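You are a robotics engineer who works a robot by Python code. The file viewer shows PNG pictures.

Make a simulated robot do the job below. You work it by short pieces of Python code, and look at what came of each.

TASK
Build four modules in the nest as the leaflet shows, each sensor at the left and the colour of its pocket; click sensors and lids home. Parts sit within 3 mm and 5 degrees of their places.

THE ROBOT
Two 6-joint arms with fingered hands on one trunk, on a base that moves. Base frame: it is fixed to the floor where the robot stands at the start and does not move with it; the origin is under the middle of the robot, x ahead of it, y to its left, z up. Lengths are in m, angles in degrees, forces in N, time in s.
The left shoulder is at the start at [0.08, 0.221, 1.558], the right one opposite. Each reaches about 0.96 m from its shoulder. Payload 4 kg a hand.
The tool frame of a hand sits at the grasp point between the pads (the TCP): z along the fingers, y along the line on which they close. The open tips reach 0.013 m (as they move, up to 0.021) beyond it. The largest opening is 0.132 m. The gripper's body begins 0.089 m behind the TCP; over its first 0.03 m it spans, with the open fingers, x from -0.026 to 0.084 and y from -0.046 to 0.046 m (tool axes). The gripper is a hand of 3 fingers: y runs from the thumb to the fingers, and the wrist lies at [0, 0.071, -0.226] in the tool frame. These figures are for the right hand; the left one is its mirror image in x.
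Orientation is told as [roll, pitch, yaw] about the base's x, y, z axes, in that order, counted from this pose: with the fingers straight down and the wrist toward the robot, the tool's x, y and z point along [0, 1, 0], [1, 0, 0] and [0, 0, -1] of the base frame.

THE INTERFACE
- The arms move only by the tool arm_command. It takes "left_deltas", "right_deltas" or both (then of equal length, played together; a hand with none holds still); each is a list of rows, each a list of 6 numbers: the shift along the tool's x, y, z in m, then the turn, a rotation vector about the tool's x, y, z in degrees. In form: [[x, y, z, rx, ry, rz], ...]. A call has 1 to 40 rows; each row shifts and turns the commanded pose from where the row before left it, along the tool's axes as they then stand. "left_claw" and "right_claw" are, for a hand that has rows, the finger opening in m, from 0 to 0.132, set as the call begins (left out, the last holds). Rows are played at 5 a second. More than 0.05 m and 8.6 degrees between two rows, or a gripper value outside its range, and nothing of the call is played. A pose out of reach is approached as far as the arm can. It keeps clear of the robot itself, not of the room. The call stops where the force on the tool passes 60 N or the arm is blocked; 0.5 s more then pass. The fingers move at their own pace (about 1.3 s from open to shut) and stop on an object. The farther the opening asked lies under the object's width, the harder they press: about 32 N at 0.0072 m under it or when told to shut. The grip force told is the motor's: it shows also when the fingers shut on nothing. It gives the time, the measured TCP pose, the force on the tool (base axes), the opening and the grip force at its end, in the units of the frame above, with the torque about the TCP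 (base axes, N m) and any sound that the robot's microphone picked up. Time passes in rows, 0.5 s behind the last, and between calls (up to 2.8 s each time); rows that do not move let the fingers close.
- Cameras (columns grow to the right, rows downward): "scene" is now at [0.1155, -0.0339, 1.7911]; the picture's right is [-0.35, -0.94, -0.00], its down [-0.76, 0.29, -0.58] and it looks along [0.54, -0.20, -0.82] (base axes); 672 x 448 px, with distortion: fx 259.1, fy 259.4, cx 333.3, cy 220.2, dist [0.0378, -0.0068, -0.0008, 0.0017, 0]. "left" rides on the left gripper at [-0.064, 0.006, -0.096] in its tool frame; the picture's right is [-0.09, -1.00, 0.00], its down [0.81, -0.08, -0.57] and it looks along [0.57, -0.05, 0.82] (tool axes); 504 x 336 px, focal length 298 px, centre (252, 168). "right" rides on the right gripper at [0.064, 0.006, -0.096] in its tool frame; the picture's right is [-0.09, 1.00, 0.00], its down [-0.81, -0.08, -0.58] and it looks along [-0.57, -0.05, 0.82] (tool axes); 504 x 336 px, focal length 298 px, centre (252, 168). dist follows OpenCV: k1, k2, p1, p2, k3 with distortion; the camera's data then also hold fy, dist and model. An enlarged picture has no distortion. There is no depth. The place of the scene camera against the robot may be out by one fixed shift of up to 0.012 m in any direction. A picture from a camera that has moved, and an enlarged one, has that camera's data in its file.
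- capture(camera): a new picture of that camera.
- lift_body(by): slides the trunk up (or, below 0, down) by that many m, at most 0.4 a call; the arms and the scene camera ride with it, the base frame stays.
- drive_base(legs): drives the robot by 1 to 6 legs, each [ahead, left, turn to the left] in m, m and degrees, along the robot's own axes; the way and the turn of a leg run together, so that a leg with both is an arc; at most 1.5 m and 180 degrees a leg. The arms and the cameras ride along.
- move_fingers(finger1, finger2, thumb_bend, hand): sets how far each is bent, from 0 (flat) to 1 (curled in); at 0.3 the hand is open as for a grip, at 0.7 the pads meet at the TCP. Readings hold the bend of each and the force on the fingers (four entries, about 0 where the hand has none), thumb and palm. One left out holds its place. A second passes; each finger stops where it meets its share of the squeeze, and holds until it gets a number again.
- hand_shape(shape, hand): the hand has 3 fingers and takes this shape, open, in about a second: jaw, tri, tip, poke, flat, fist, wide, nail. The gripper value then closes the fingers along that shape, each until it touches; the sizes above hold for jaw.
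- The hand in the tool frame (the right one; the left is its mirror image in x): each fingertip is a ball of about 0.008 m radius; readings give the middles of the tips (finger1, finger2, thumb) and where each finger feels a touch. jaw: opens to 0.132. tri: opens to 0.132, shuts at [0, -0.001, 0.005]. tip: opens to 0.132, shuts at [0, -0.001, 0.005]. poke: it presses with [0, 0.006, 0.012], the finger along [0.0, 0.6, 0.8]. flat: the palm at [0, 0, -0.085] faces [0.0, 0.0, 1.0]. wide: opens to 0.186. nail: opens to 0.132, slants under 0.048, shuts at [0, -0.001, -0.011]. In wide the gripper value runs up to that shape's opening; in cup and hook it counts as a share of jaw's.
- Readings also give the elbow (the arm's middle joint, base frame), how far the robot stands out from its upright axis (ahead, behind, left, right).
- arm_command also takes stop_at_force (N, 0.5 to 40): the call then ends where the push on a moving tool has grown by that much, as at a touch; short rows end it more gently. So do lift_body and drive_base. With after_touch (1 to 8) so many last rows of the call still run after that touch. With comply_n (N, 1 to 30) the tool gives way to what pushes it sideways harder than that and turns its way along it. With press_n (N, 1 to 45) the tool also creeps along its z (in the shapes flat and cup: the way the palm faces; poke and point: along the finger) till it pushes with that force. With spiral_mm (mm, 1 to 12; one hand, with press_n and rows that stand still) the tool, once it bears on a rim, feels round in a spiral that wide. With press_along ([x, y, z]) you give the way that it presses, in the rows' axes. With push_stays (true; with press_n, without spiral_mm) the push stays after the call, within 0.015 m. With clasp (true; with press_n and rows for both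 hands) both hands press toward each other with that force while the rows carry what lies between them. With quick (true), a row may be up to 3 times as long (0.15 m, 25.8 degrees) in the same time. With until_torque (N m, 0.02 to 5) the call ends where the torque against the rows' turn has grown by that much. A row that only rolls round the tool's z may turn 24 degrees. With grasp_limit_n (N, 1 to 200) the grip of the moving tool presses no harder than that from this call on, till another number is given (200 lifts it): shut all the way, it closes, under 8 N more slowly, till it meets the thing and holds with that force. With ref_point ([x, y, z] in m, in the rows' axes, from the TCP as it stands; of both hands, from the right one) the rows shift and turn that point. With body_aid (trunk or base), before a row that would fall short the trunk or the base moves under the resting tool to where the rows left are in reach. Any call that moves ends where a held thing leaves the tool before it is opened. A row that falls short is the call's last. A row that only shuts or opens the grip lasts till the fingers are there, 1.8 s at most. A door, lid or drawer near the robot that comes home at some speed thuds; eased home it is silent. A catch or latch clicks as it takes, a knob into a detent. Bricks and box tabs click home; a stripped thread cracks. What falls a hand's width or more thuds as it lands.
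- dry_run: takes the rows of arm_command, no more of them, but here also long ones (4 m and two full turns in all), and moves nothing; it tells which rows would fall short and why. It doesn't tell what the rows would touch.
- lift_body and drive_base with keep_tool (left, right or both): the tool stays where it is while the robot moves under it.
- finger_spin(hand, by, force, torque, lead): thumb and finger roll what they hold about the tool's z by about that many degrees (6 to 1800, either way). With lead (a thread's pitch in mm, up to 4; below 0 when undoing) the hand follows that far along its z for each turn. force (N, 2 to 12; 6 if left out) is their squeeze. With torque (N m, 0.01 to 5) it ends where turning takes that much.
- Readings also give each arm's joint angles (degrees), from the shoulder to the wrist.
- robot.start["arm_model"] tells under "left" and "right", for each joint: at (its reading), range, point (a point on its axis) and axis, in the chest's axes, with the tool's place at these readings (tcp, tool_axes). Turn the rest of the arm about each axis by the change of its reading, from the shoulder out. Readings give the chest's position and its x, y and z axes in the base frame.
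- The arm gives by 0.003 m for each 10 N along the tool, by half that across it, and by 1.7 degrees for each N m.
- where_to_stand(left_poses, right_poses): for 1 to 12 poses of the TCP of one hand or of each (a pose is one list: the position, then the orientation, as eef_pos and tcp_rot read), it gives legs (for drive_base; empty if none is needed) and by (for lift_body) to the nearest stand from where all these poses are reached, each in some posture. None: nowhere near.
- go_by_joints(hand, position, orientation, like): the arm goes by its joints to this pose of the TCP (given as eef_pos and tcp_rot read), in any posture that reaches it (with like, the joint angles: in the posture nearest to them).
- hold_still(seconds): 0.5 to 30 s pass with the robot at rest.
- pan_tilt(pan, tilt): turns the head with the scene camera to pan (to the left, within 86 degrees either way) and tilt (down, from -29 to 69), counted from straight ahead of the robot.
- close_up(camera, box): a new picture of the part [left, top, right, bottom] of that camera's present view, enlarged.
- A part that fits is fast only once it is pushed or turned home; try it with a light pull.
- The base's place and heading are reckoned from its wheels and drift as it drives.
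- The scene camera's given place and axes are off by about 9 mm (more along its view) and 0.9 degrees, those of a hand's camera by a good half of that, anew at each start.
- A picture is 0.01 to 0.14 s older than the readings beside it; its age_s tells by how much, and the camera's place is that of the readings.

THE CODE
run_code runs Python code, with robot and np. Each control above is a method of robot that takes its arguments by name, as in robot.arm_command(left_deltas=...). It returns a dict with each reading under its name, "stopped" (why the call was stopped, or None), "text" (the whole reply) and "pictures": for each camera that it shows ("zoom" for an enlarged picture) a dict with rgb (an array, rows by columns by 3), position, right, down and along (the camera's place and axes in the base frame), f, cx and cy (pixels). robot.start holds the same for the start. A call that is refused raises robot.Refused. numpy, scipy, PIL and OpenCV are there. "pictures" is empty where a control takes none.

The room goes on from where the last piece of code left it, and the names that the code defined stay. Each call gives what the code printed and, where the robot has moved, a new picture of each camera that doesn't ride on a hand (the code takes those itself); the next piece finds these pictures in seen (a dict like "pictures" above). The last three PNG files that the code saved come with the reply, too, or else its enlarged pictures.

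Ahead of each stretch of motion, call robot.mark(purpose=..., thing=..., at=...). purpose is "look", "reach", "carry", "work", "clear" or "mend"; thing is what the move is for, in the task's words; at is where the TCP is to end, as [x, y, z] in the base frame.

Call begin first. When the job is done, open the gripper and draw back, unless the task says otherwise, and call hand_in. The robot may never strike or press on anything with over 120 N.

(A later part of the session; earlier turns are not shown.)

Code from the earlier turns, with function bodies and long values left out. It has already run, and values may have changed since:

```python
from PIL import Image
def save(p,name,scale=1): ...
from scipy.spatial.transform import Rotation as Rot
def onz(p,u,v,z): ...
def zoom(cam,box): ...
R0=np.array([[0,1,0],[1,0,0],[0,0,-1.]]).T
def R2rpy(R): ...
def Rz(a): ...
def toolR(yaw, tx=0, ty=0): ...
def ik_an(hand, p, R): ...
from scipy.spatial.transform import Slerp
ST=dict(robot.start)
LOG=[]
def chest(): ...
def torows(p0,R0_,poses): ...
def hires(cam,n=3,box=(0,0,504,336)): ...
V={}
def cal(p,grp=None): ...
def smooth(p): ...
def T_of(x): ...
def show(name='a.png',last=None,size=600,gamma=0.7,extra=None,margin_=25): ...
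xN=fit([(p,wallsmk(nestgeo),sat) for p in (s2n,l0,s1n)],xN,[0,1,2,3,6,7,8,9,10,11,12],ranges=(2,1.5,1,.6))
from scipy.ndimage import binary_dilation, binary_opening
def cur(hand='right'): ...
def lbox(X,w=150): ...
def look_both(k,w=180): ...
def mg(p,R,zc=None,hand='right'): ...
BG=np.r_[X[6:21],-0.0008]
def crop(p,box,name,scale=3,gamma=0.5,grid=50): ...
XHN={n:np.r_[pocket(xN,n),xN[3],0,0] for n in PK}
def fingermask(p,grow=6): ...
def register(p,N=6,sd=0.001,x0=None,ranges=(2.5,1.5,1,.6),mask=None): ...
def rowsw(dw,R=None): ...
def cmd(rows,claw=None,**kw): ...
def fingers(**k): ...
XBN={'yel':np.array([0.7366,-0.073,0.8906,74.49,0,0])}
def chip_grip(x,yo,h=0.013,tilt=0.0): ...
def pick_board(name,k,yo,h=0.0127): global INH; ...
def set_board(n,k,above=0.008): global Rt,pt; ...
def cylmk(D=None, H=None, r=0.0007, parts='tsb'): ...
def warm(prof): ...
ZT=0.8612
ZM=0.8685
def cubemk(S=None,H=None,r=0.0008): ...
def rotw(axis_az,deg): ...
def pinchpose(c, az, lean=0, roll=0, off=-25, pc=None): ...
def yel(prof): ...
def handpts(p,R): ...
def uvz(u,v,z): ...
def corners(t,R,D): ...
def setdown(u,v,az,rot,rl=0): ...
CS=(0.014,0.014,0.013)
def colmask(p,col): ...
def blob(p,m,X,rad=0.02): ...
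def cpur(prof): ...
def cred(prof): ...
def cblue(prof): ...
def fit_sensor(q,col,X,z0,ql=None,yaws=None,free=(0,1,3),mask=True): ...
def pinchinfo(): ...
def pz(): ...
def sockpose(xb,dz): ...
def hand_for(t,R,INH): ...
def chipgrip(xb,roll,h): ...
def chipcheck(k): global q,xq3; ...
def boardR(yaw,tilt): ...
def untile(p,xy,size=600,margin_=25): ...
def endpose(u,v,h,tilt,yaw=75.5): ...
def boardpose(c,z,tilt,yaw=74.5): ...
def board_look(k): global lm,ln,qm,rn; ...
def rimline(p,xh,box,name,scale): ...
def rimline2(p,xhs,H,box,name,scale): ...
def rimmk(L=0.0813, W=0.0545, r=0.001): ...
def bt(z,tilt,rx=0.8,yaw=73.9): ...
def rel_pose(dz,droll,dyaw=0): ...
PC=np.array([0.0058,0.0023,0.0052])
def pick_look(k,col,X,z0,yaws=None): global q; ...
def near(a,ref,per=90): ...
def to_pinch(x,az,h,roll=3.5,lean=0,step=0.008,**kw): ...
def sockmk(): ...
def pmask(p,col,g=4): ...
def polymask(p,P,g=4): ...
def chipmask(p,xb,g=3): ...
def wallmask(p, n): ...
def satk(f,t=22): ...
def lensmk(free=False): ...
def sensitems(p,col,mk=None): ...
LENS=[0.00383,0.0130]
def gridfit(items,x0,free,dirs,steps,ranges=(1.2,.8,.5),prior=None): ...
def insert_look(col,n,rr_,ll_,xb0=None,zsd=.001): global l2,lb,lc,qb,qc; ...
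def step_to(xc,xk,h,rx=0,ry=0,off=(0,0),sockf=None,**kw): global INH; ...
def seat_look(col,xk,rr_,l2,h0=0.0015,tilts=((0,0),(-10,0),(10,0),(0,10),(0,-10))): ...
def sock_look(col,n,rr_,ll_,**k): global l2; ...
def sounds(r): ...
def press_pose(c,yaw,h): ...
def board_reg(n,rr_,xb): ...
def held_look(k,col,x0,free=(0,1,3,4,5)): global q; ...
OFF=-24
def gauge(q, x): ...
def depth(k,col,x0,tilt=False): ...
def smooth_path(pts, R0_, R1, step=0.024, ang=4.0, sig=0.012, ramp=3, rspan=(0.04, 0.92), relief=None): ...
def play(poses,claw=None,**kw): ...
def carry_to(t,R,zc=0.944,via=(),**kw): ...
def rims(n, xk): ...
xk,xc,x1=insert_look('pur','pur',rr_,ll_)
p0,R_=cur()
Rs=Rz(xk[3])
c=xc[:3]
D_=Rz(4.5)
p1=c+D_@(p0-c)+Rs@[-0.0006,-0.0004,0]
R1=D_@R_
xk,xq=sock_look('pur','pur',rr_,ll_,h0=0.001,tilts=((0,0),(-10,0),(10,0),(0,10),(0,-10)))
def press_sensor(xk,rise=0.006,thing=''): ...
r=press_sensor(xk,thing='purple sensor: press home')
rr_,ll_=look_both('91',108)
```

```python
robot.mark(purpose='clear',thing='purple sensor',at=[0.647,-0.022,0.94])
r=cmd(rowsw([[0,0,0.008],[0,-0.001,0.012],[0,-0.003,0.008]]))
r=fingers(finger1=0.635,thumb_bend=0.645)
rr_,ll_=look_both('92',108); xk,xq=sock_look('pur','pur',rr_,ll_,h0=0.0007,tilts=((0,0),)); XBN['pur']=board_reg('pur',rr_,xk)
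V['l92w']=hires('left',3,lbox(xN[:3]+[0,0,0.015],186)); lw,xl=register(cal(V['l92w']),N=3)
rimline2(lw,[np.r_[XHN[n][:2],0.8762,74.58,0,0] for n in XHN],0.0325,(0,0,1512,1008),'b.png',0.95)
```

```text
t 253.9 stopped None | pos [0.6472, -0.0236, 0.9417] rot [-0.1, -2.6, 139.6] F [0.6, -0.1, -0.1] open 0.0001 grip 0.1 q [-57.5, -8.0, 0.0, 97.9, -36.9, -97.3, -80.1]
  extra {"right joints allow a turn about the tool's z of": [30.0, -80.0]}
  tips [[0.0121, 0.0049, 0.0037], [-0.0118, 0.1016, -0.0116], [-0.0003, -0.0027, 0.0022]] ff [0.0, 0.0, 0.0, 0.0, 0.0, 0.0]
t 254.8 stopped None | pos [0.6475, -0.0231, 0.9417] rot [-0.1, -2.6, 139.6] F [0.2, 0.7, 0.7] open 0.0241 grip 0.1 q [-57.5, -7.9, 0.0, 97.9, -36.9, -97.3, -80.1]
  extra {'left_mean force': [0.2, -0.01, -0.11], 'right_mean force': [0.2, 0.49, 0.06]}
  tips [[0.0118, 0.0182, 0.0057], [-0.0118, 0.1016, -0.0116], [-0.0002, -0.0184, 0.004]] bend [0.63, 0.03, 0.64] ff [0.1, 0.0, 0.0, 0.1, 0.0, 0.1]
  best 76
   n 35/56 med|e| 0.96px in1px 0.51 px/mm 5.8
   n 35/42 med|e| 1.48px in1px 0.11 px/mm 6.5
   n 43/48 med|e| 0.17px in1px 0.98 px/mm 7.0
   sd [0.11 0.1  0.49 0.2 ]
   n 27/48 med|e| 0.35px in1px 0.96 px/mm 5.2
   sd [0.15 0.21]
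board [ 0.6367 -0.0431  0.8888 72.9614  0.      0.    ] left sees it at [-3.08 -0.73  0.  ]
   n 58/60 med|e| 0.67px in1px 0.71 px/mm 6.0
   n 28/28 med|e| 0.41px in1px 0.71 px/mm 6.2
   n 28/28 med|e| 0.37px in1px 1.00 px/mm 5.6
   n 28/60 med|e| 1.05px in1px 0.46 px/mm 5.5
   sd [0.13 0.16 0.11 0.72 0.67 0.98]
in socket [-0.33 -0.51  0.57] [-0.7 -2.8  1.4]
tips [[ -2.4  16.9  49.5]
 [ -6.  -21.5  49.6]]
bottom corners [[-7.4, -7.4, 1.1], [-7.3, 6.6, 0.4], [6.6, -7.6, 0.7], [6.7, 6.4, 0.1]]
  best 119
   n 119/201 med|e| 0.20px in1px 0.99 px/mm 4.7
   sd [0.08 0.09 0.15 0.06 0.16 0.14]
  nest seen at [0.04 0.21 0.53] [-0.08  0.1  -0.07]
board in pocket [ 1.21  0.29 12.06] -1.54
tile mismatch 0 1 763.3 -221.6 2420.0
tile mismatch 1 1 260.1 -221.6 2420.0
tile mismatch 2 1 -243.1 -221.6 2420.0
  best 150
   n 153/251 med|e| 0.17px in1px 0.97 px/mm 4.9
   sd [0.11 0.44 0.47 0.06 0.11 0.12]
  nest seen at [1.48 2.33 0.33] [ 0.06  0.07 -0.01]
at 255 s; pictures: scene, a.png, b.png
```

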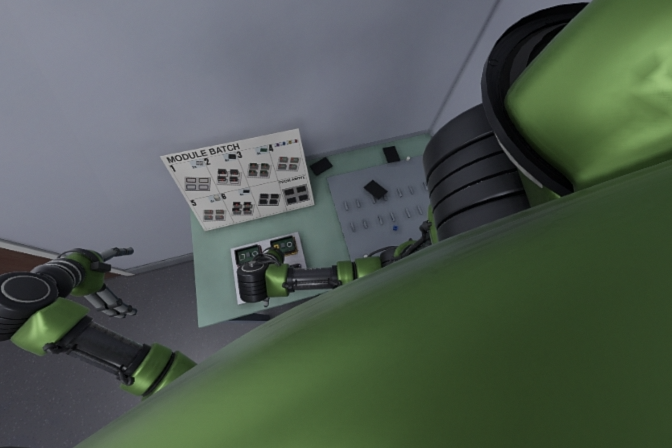

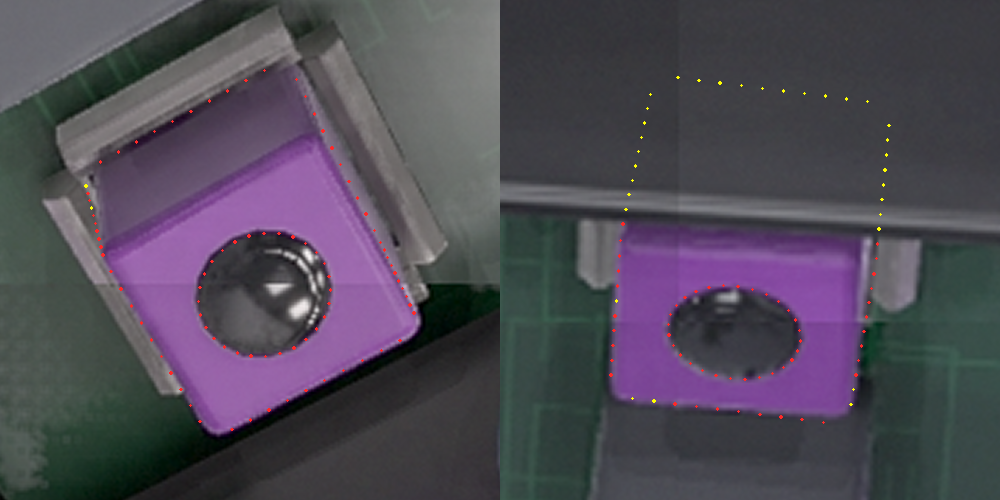

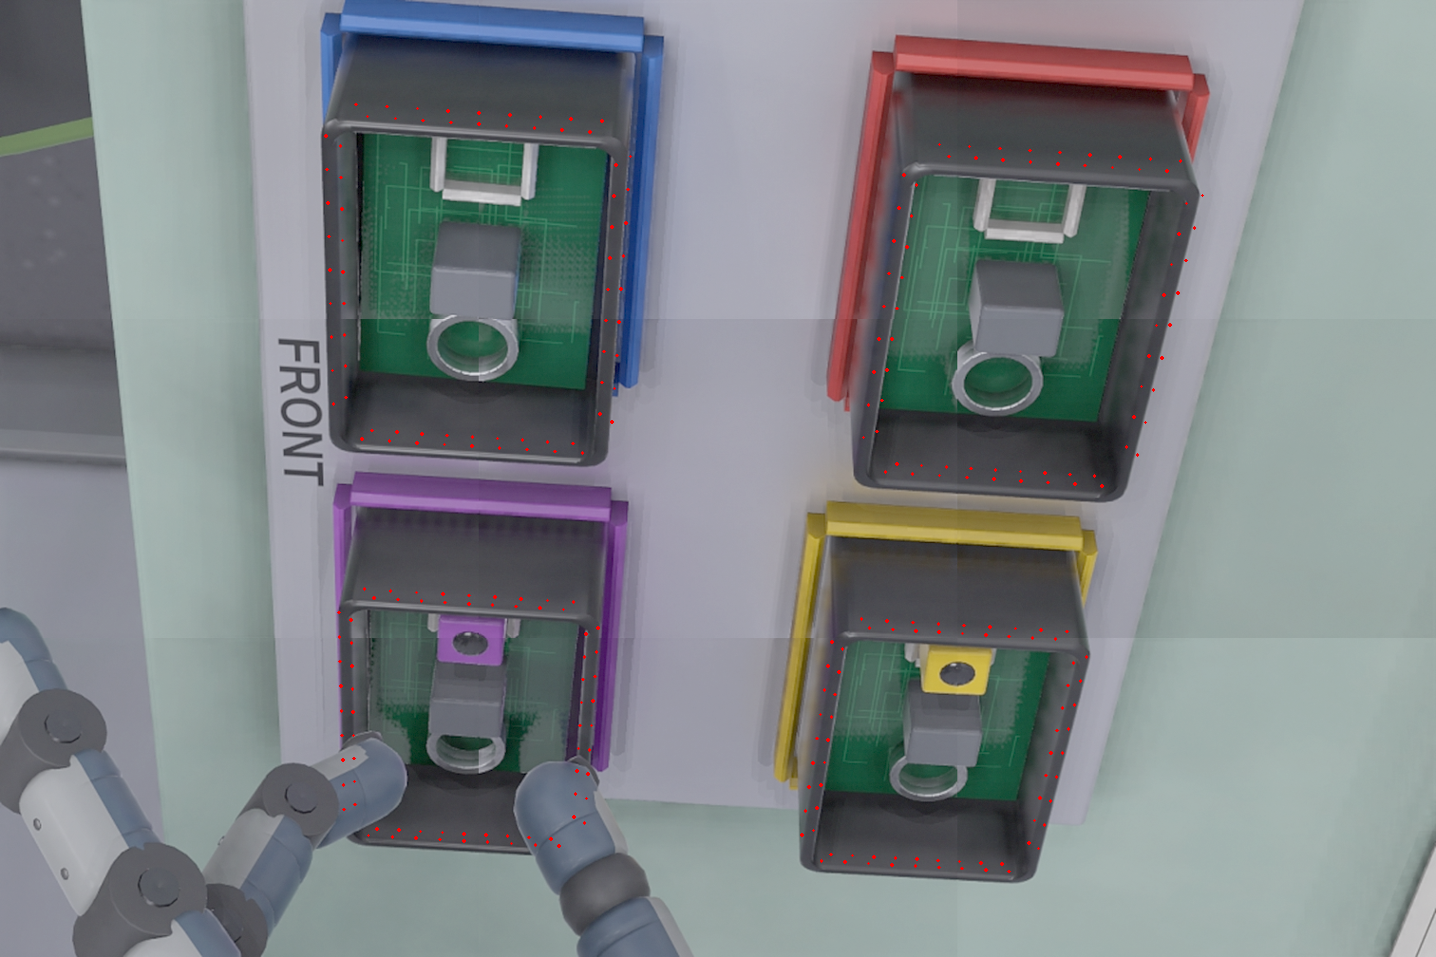

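```python
PARTS={}
for col,X in (('red',(0.523,-0.375)),('blue',(0.595,-0.464))):
    V['l93'+col]=hires('left',1,lbox(np.r_[X,ZM+.007],60)); a=cal(V['l93'+col])
    try:
        x=fit_sensor(a,col,np.r_[X,ZM],ZM,mask=False); print(col,x); PARTS[col]=x; show('ab'[col=='blue']+'.png',size=400,margin_=60)
    except Exception as e: print(col,e); save(a,'ab'[col=='blue']+'.png',1.5)
a=cal(V['l83']); print(fit_sensor(a,'red',np.r_[0.523,-0.375,ZM],ZM,mask=False))
```

```text
red attempt to get argmax of an empty sequence
blue attempt to get argmax of an empty sequence
   n 55/60 med|e| 0.51px in1px 0.96 px/mm 3.8
   sd [0.15 0.24 2.96]
[ 0.5231 -0.3819  0.8685 24.4846  0.      0.    ]
at 255 s; pictures: a.png, b.png
```

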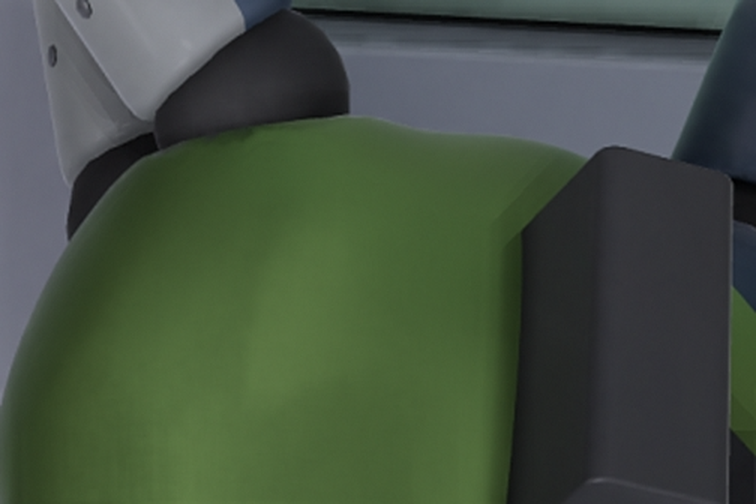

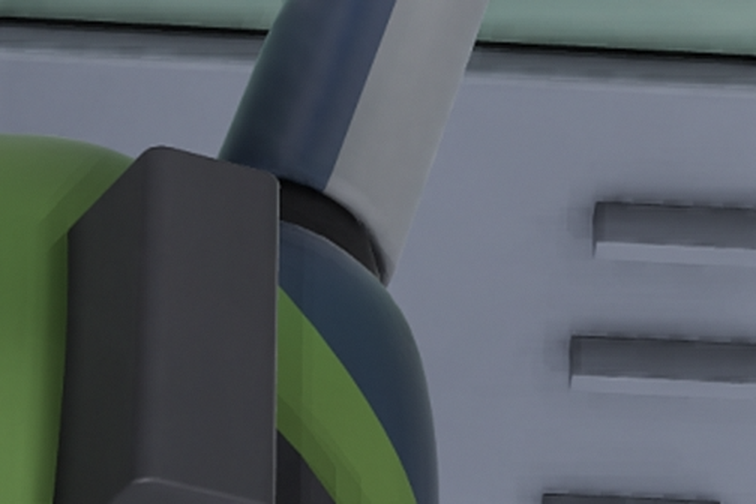

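```python
PARTS['red']=np.r_[0.5231,-0.3819,ZM,24.5,0,0]
z=zoom('scene',[366,208,426,248]); z['cam']='scene'; a=cal(z,'s1'); save(z,'a.png',1.5)
x=fit_sensor(a,'blue',np.r_[0.595,-0.464,ZM],ZM,mask=False); print(x); PARTS['blue']=x
for col in ('red','blue'):
    x=PARTS[col]
    for k in range(4):
        az=x[3]%90+90*k; p,R=pinchpose(np.r_[x[:2],ZM+.013],az,0,3,off=OFF); print(col,round(az),mg(p,R),mg(p+[0,0,.05],R))
```

```text
n 60/60 med|e| 0.28px in1px 1.00 px/mm 3.0
   sd [0.14 0.17 1.72]
[ 0.595  -0.4647  0.8685 47.7544  0.      0.    ]
red 24 10(j5,el103) 3(j5,el113)
red 114 28(j1,el108) 25(j1,el118)
red 204 26(j0,el108) 24(j1,el118)
red 294 5(j5,el103) -3(j5,el113)
blue 48 17(j5,el94) 11(j5,el104)
blue 138 24(j6,el102) 20(j6,el112)
blue 228 36(j5,el99) 30(j5,el109)
blue 318 -2(j5,el91) -10(j5,el101)
at 255 s; pictures: a.png
```

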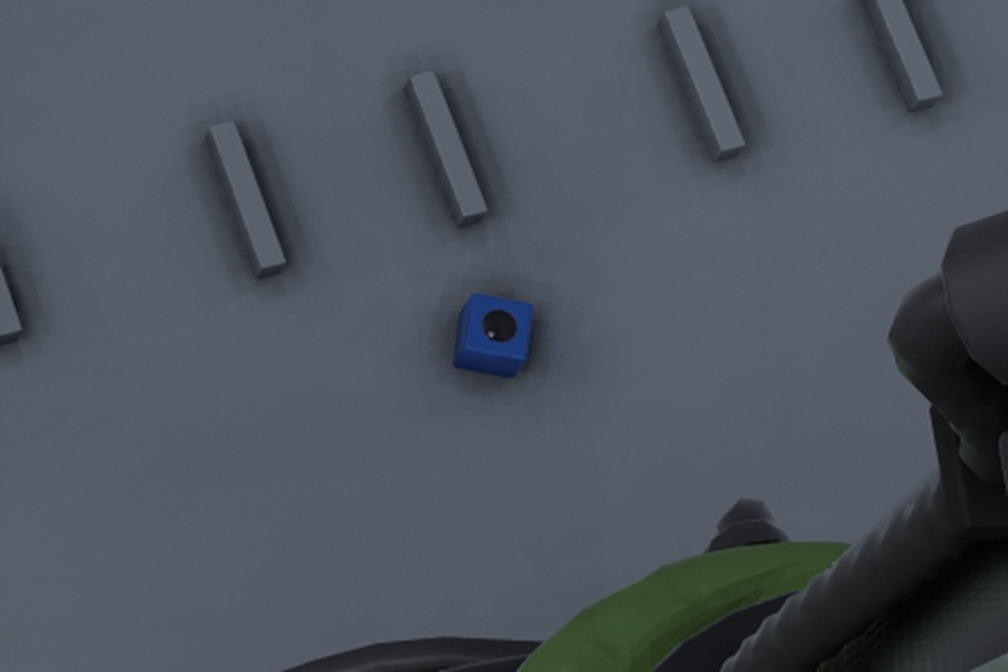

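```python
def reach_part(x,az,thing,h=0.013,via=(),zc=0.948,hover=0.015,roll=3.0,lean=0,step=0.04,**kw):
    pG,RG=pinchpose(np.r_[x[:2],x[2]+h],az,lean,roll,off=OFF); p0,R_=cur(); a=np.array(via[-1][:2]) if len(via) else p0[:2]; d=a-pG[:2]; d/=np.linalg.norm(d)
    robot.mark(purpose='reach',thing=thing,at=[float(a) for a in pG])
    pts=[p0]+[np.r_[v[:2],zc] for v in via]+[np.r_[pG[:2]+d*0.07,zc-0.006],pG+[0,0,hover+0.02],pG+[0,0,hover]]
    return play(smooth_path(pts,R_,RG,step=step,ang=7,sig=0.016,ramp=2),**kw)
xs=PARTS['blue']; az=137.8
r=reach_part(xs,az,'blue sensor',via=[(0.645,-0.25)])
if r:
    xs=pick_look('94','blue',xs,ZM); crop(V['r94'],(0,0,1512,1008),'b.png',scale=0.8,gamma=0.7,grid=100); depth('r94','blue',xs)
```

```text
rows 14 ik ((np.float64(18.6), 5, 0), array([  49.,  -26.,    0.,  105.,  -19.,  -46., -149.]))
right hand would fall short: row 10, 11, 12, 13, 14 (row 10: the arm would meet the robot's body; short by 0.011 m and 1.0 degrees; no clear posture reaches the last pose from here; it does with the base 0.1 m ahead and 0.0 to the left; it does with the tool turned by [-6.0, 14.0, 1.0] degrees about the base axes; with body_aid the robot looks for a place from which the rows are in reach)
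right fingertips at the last pose, as now bent (base frame): [[0.58, -0.453, 0.895], [0.57, -0.369, 0.915], [0.606, -0.483, 0.894]] NOT MOVED
at 255 s; pictures: scene
```

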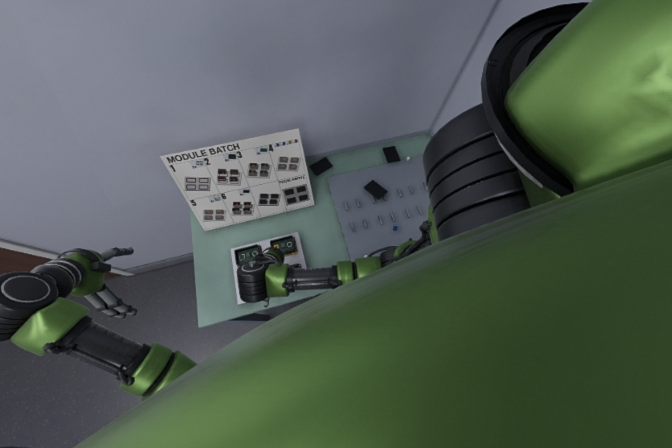

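```python
import re
def feas(p,R,via=(0.76,-0.30,0.95)):
    p0,R_=cur(); y1=R2rpy(R)[2]; y0=R2rpy(R_)[2]; y1=y1 if y1>-100 else y1+360
    W=[(np.array(via),toolR((y0+y1)/2,0,0))] if via is not None else []
    W+=[(p+[0,0,0.045],R),(p,R)]
    t=robot.dry_run(right_deltas=torows(p0,R_,W))['text']
    if 'fall short' not in t: return 'ok'
    m=re.search(r'fall short: row ([\d, ]+) \(row \d+: ([^;]*); short by ([\d.]+)',t); return (m.group(1),m.group(2)[-14:],m.group(3),'NOPOSE' if 'no clear posture' in t else '') if m else t[:150]
def qof(p,R):
    c,A=chest(); q,D=ik_an('right',A.T@(p-c),A.T@R); return None if q is None else np.round(q[[0,1,3,4,5,6]]).astype(int).tolist()
PARTS.update(c1=np.r_[0.560,-0.309,ZM,0,0,0],c2=np.r_[0.508,-0.297,ZT,0,0,0],c3=np.r_[0.817,-0.690,ZM,0,0,0],c4=np.r_[0.618,-0.772,ZT,0,0,0])
for n,azs in dict(blue=(47.8,137.8),red=(24.5,114.5),c1=(60,90,120,150),c2=(60,90,120,150),c3=(90,120,140),c4=(45,75,105)).items():
    for az in azs:
        p,R=pinchpose(np.r_[PARTS[n][:2],PARTS[n][2]+.013],az,0,3,off=OFF); print(n,az,mg(p,R),qof(p,R),feas(p,R))
```

```text
blue 47.8 17(j5,el94) [45, -14, 94, -33, -98, -64] ok
blue 137.8 24(j6,el102) [49, -26, 102, -20, -44, -148] ('2, 3', "e robot's body", '0.109', 'NOPOSE')
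red 24.5 10(j5,el103) [46, -27, 103, -24, -105, -42] ('2, 3', "e robot's body", '0.075', '')
red 114.5 28(j1,el108) [35, -38, 108, -39, -57, -103] ('2, 3', "e robot's body", '0.068', 'NOPOSE')
c1 60 10(j5,el104) [9, -29, 104, -23, -105, -41] ok
c1 90 21(j5,el106) [0, -32, 106, -32, -94, -59] ok
c1 120 30(j1,el107) [-5, -36, 107, -38, -78, -77] ok
c1 150 26(j1,el109) [-5, -40, 109, -40, -58, -99] ok
c2 60 14(j5,el106) [5, -36, 106, -21, -101, -35] ok
c2 90 22(j5,el107) [-8, -38, 107, -28, -93, -49] ok
c2 120 24(j1,el108) [-20, -42, 108, -35, -83, -62] ok
c2 150 21(j1,el109) [-29, -45, 109, -40, -68, -76] ok
c3 90 X0.726 None ok
c3 120 35(j3,el37) [48, 31, 37, -36, -44, -119] ok
c3 140 23(j6,el43) [50, 27, 43, -21, -36, -149] ok
c4 45 X0.724 None ok
c4 75 37(j3,el39) [69, 28, 39, -41, -58, -96] ok
c4 105 36(j0,el50) [71, 22, 50, -30, -43, -131] ok
at 255 s; pictures: scene
```

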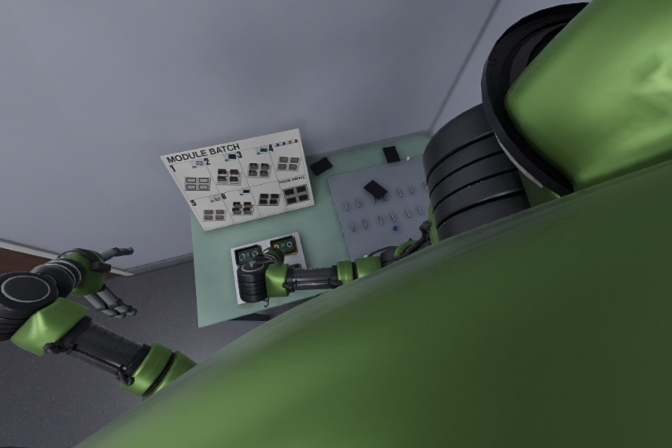

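```python
def feas2(p,R,vias):
    p0,R_=cur(); Rm=Slerp([0,1],Rot.from_matrix([R_,R])); W=[(np.r_[v,0.948],Rm((i+1)/(len(vias)+0.5)).as_matrix()) for i,v in enumerate(vias)]+[(p+[0,0,0.03],R),(p,R)]
    t=robot.dry_run(right_deltas=torows(p0,R_,W))['text']
    if 'fall short' not in t: return 'ok'
    m=re.search(r'fall short: row ([\d, ]+) \(row \d+: ([^;]*); short by ([\d.]+)',t); return (m.group(1),m.group(2)[-14:],m.group(3),'NOPOSE' if 'no clear posture' in t else '') if m else t[:150]
for n,az in (('red',114.5),('blue',137.8)):
    for lean in (4,8,12,16):
        p,R=pinchpose(np.r_[PARTS[n][:2],ZM+.013],az,lean,3,off=OFF); print(n,lean,mg(p,R),qof(p,R),feas2(p,R,[(0.62,-0.25)]))
for lean in (0,8,12):
    for n in ('red','blue'):
        p,R=pinchpose(sockpose(XBN[n],0.022)[0],164,lean,3,off=-29); print('place',n,lean,mg(p,R),mg(p+[0,0,.03],R))
```

```text
red 4 29(j1,el107) [28, -37, 107, -42, -63, -99] ('2, 3', "e robot's body", '0.032', 'NOPOSE')
red 8 31(j1,el106) [23, -35, 106, -44, -70, -97] ('2, 3', "e robot's body", '0.02', 'NOPOSE')
red 12 33(j1,el104) [18, -33, 104, -45, -75, -95] ('2, 3', "e robot's body", '0.009', 'NOPOSE')
red 16 34(j5,el102) [15, -31, 102, -46, -81, -95] ok
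blue 4 31(j6,el102) [44, -26, 102, -28, -45, -141] ('2, 3', "e robot's body", '0.1', 'NOPOSE')
blue 8 37(j6,el101) [39, -25, 101, -35, -48, -135] ('2, 3', "e robot's body", '0.085', '')
blue 12 41(j1,el99) [35, -25, 99, -42, -51, -129] ('2, 3', "e robot's body", '0.068', '')
blue 16 42(j1,el98) [31, -24, 98, -47, -55, -125] ('2, 3', "e robot's body", '0.05', '')
place red 0 28(j5,el59) 23(j5,el66)
place blue 0 19(j5,el68) 15(j5,el74)
place red 8 26(j5,el47) 20(j5,el56)
place blue 8 16(j5,el57) 11(j5,el65)
place red 12 25(j5,el38) 19(j5,el49)
place blue 12 15(j5,el50) 10(j5,el59)
at 255 s; pictures: scene
```

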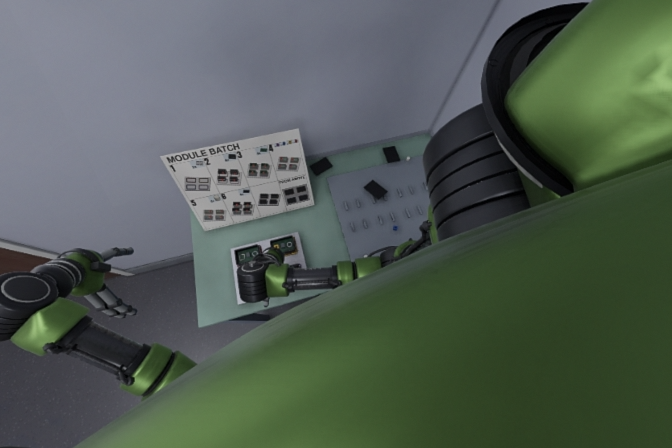

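```python
xs=PARTS['blue']; az=47.8
r=reach_part(xs,az,'blue sensor',via=[(0.685,-0.22),(0.665,-0.39)])
if r:
    xs=pick_look('94','blue',xs,ZM); crop(V['r94'],(0,0,1512,1008),'b.png',scale=0.8,gamma=0.7,grid=100); depth('r94','blue',xs)
```

```text
rows 21 ik ((np.float64(5.7), 5, 15), array([  45.,  -15.,    0.,   97.,  -33., -100.,  -66.]))
t 259.5 stopped None | pos [0.5926, -0.4729, 0.8983] rot [1.2, -3.1, 23.5] F [0.3, 0.0, 0.2] open 0.0243 grip 0.1 q [45.9, -15.3, 0.0, 97.2, -33.1, -98.7, -65.8]
  extra {"right joints allow a turn about the tool's z of": [30.0, -60.0]}
  tips [[0.0118, 0.0182, 0.0057], [-0.0118, 0.1016, -0.0116], [-0.0002, -0.0184, 0.004]] ff [0.1, 0.0, 0.0, 0.0, 0.0, 0.0]
   n 32/60 med|e| 0.52px in1px 0.72 px/mm 6.9
   sd [0.13 0.15 1.41]
[ 0.5931 -0.4647  0.8685 46.9824  0.      0.    ] pinch centre in part [-2.  -0.1 25.8]
r94 [[-2.0, -0.0, 26.0], [-2.2, -0.7, 24.8], [-1.8, 0.4, 27.1]]
at 259 s; pictures: scene, a.png, b.png
```

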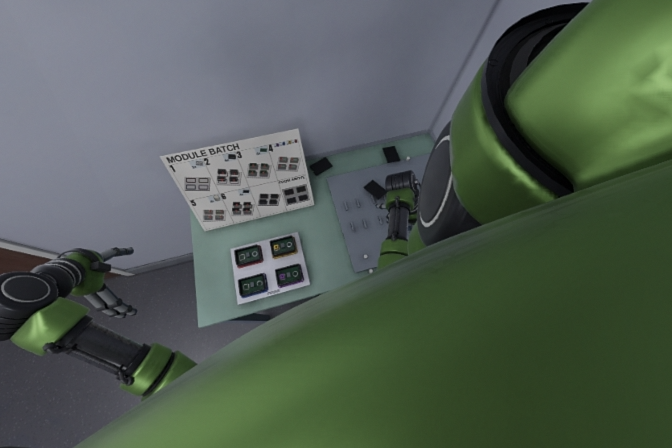

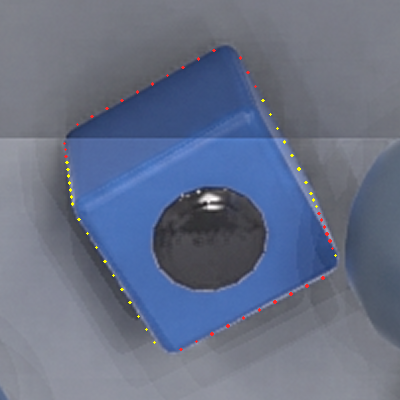

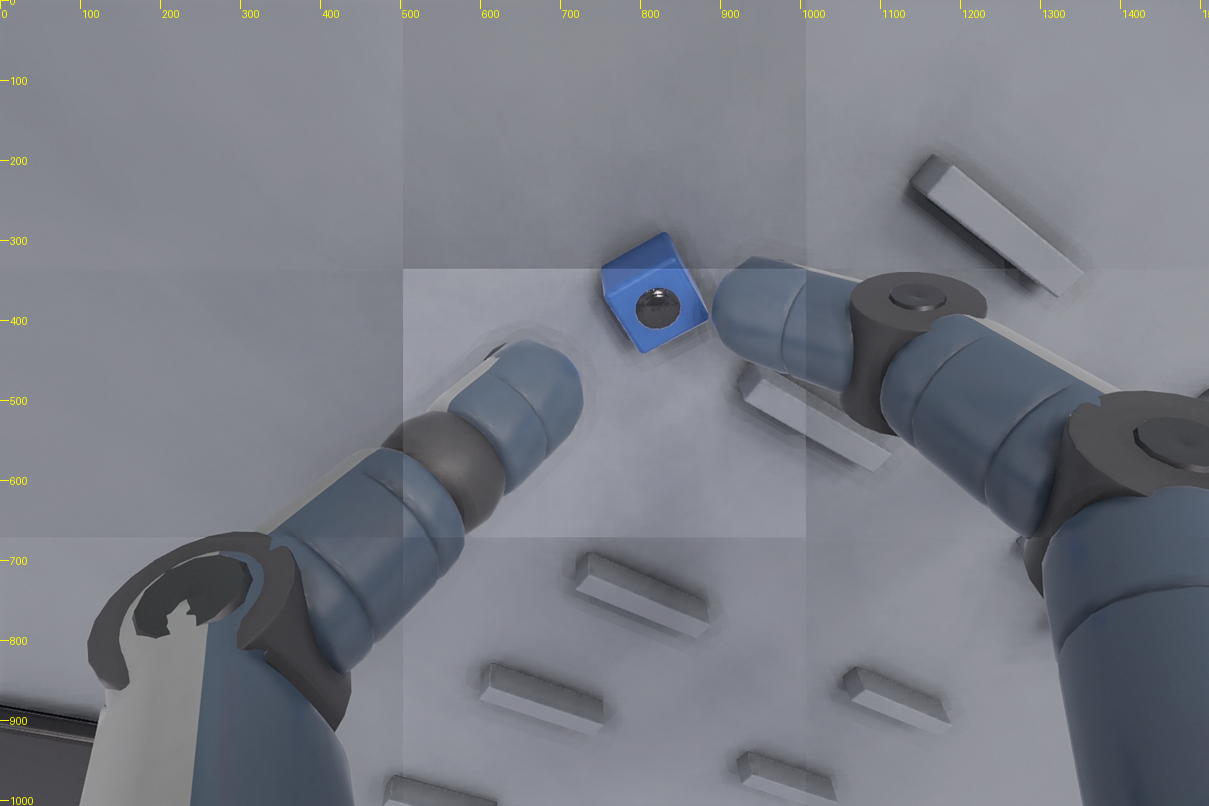

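```python
import inspect
print(xs,OFF,PC,CS,LENS,BG)
V['rb_h']=hires('right',3); q=cal(V['rb_h']); Image.fromarray(np.asarray(q['rgb']).astype(np.uint8)).save('b.png')
```

```text
[ 0.5931 -0.4647  0.8685 46.9824  0.      0.    ] -24 [0.0058 0.0023 0.0052] (0.014, 0.014, 0.013) [0.00383, 0.013] [ 0.073   0.0462  0.002   0.012   0.016   0.015   0.0224  0.0149  0.0026  0.0029  0.0042 -0.0231  0.0091  0.007   0.0049 -0.0009]
at 259 s; pictures: b.png
```

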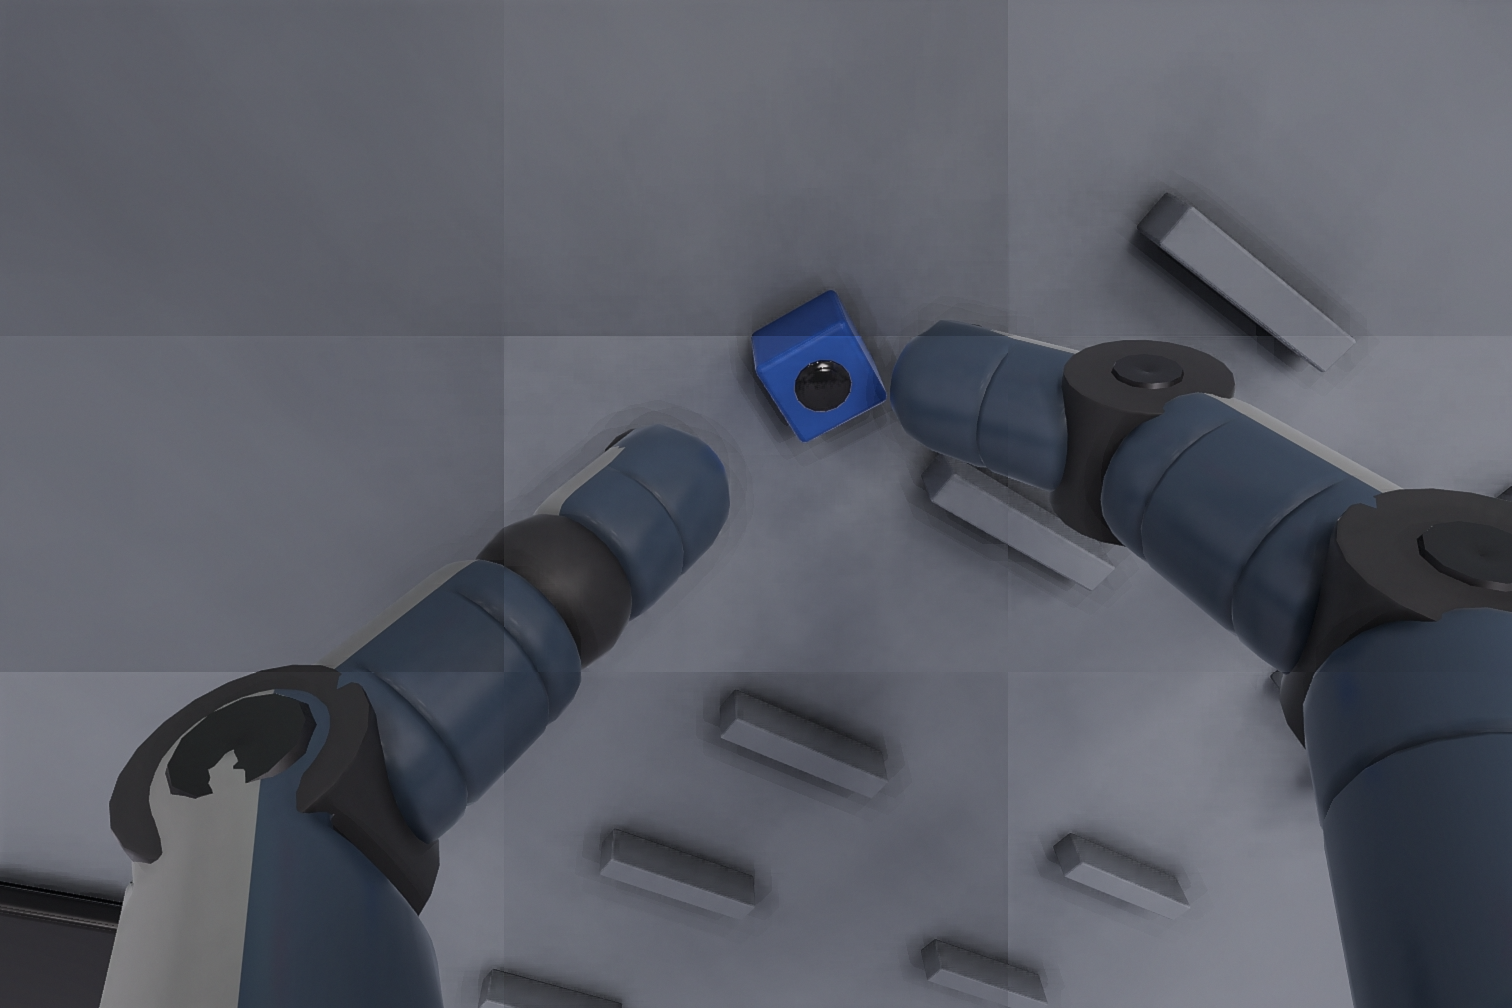

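```python
a=smooth(q)
for nme,(u,v) in dict(top=(800,425),side=(800,325),top2=(860,390),f1=(930,390),f1b=(900,385),th=(690,480),thb=(722,478),f2=(1200,500)).items():
    print(nme,a[v,u].round(0),(a[v,u,0]/a[v,u,2]).round(2),(a[v,u,1]/a[v,u,2]).round(2))
m=fingermask(q,3); o=np.asarray(q['rgb']).copy(); o[m]=o[m]//2+np.array([100,0,0],np.uint8); Image.fromarray(o[200:600,600:1100]).resize((1000,800)).save('b.png')
```

```text
top [ 39.  69. 136.] 0.29 0.51
side [32. 49. 93.] 0.34 0.52
top2 [ 35.  61. 123.] 0.29 0.5
f1 [59. 67. 83.] 0.7 0.81
f1b [42. 51. 66.] 0.63 0.77
th [60. 70. 86.] 0.69 0.81
thb [55. 65. 82.] 0.67 0.79
f2 [49. 58. 72.] 0.68 0.8
at 259 s; pictures: b.png
```

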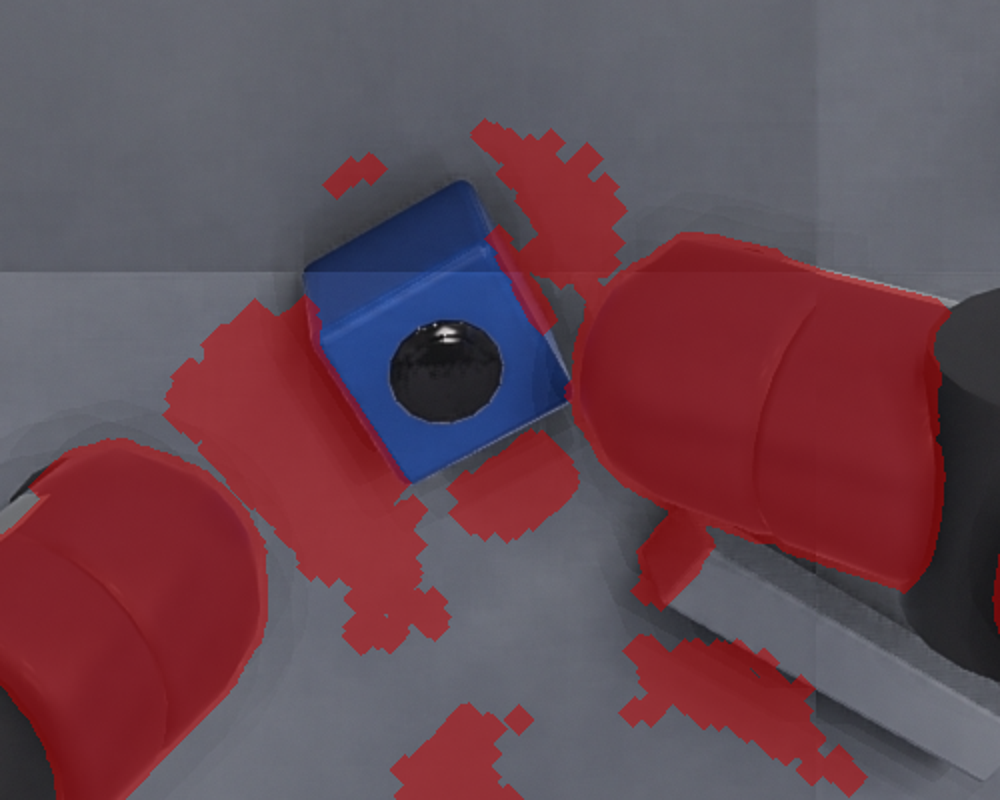

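```python
fingermask_old=fingermask
def fingermask(p,grow=6):
    a=smooth(p); r,g,b=a[...,0],a[...,1],a[...,2]
    m=(b>1.22*r+2)&(b>=g)&(g>r)&(r>0.48*b)
    return binary_dilation(binary_opening(m,iterations=4),iterations=grow)
m=fingermask(q,3); o=np.asarray(q['rgb']).copy(); o[m]=o[m]//2+np.array([100,0,0],np.uint8); Image.fromarray(o[200:600,600:1100]).resize((750,600)).save('b.png')
x=fit_sensor(q,'blue',xs,ZM,yaws=[44,47,50]); p_,R_=q['tcp']; print(x,np.round((p_+R_@PC-x[:3])@T_of(x)[1]*1000,1)); show('a.png',size=500)
# rib end near finger 1
for uv in [(925,470),(945,503),(955,460),(1095,588)]:
    X=onz(q,*uv,0.877); print(uv,np.round((X-x[:3])@Rz(47)*1000,1))
```

```text
n 57/60 med|e| 0.41px in1px 0.82 px/mm 7.0
   sd [0.1  0.11 1.08]
[ 0.5932 -0.4645  0.8685 48.3864  0.      0.    ] [-2.2 -0.1 25.8]
(925, 470) [  6.6 -23.    8.5]
(945, 503) [  6.9 -30.3   8.5]
(955, 460) [ 11.3 -23.8   8.5]
(1095, 588) [ 22.5 -60.1   8.5]
at 259 s; pictures: b.png, a.png
```

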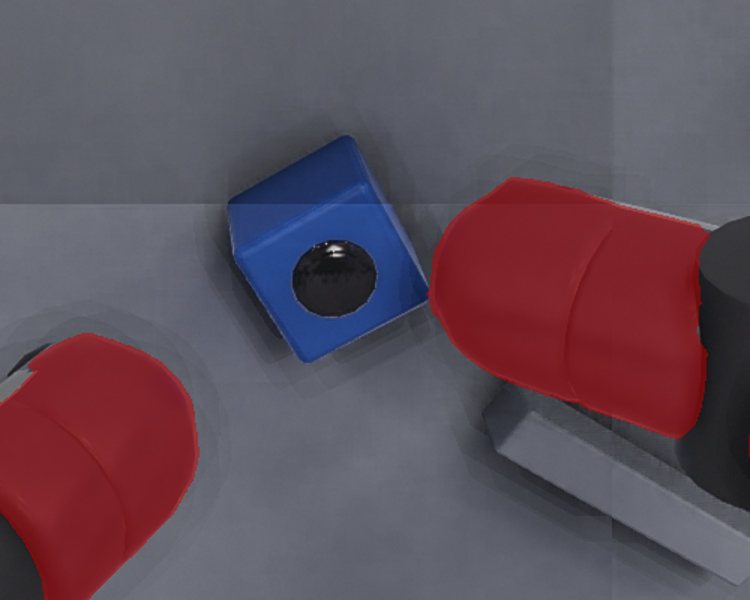

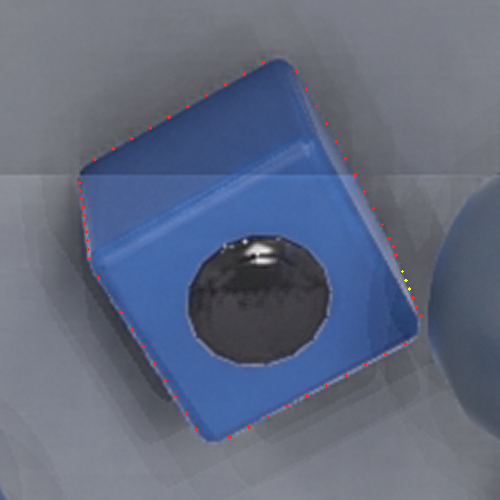

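```python
xs=x
pG,RG=pinchpose(np.r_[xs[:2],xs[2]+0.0128],46,0,3.0,off=OFF)
robot.mark(purpose='reach',thing='blue sensor',at=[float(a) for a in pG])
r=to_pinch(xs,46,0.0128,roll=3.0,grasp_limit_n=6); print(r['stopped'])
xs=pick_look('b_d','blue',xs,ZM,yaws=[46,48,50]); depth('rb_d','blue',xs)
```

```text
right rows 2 ik (np.float64(16.8), 5, 0) [ 45. -14.   0.  94. -33. -98. -63.]
t 260.3 stopped None | pos [0.5937, -0.4709, 0.8862] rot [1.1, -2.9, 21.8] F [-0.2, 0.5, 0.2] open 0.0243 grip 0.1 q [45.6, -14.6, 0.0, 94.3, -32.5, -98.0, -62.9]
  extra {"right joints allow a turn about the tool's z of": [40.0, -60.0]}
  err mm [-0.1  0.1  0.4] deg [-0.11 -0.04 -0.12]
None
   n 46/60 med|e| 0.34px in1px 0.87 px/mm 7.5
   sd [0.1  0.12 1.3 ]
[ 0.5935 -0.4648  0.8685 48.0747  0.      0.    ] pinch centre in part [-0.   0.5 13.1]
rb_d [[0.0, 0.3, 12.8], [-0.3, -0.6, 11.2], [0.1, 0.6, 13.4]]
at 260 s; pictures: scene, a.png
```

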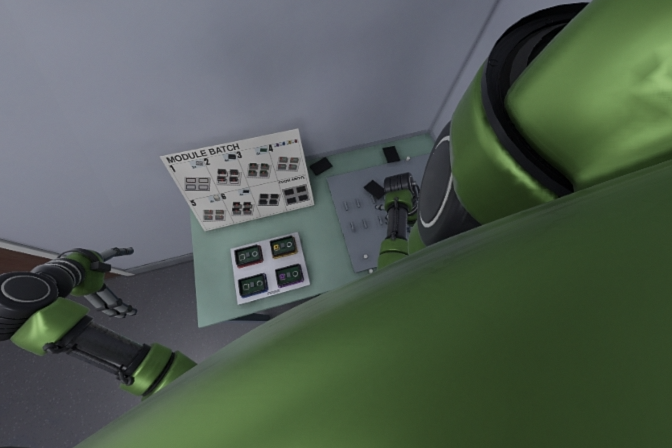

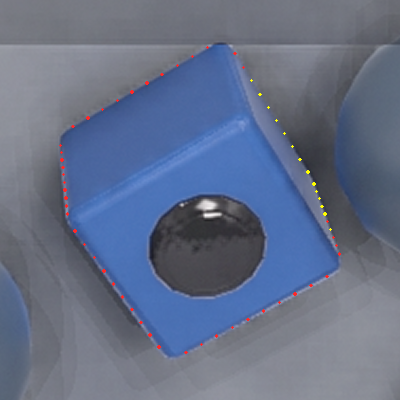

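```python
r=fingers(finger1=0.715,thumb_bend=0.69); pinchinfo()
x0=xs.copy(); x0[3]+=2
x=held_look('b_held','blue',x0); depth('rb_held','blue',x)
```

```text
t 261.6 stopped None | pos [0.5936, -0.4706, 0.8863] rot [1.2, -2.9, 21.8] F [-1.1, 0.0, 0.6] open 0.0127 grip 2.5 q [45.6, -14.6, 0.0, 94.3, -32.5, -98.0, -62.9]
  extra {'left_mean force': [-0.26, -0.09, 0.0], 'right_mean force': [-0.17, -0.31, -0.02], 'right_touch': [[0.0081, 0.0091, 0.0061], None, [0.004, -0.005, 0.0044]]}
  tips [[0.0121, 0.0149, 0.0063], [-0.0118, 0.1016, -0.0116], [-0.0001, -0.0105, 0.004]] bend [0.66, 0.03, 0.7] ff [2.7, 0.0, 0.0, 0.0, 2.9, 0.0]
D 28.3 ff 2.7,2.9 contacts below the tips 0.4 -0.1
  best 38
   n 27/60 med|e| 0.47px in1px 0.63 px/mm 7.5
   n 23/28 med|e| 0.29px in1px 0.83 px/mm 7.8
   sd [0.24 0.28 1.92 1.14 1.68]
[ 0.5934 -0.4651  0.8685 52.1179  1.7055  0.4468]
[[ 14.4   0.4  13. ]
 [-13.7   2.7  13.5]]
rb_held [[0.4, 1.5, 13.4], [-0.5, -0.8, 9.9], [0.5, 1.6, 13.6]]
at 262 s; pictures: scene, a.png
```

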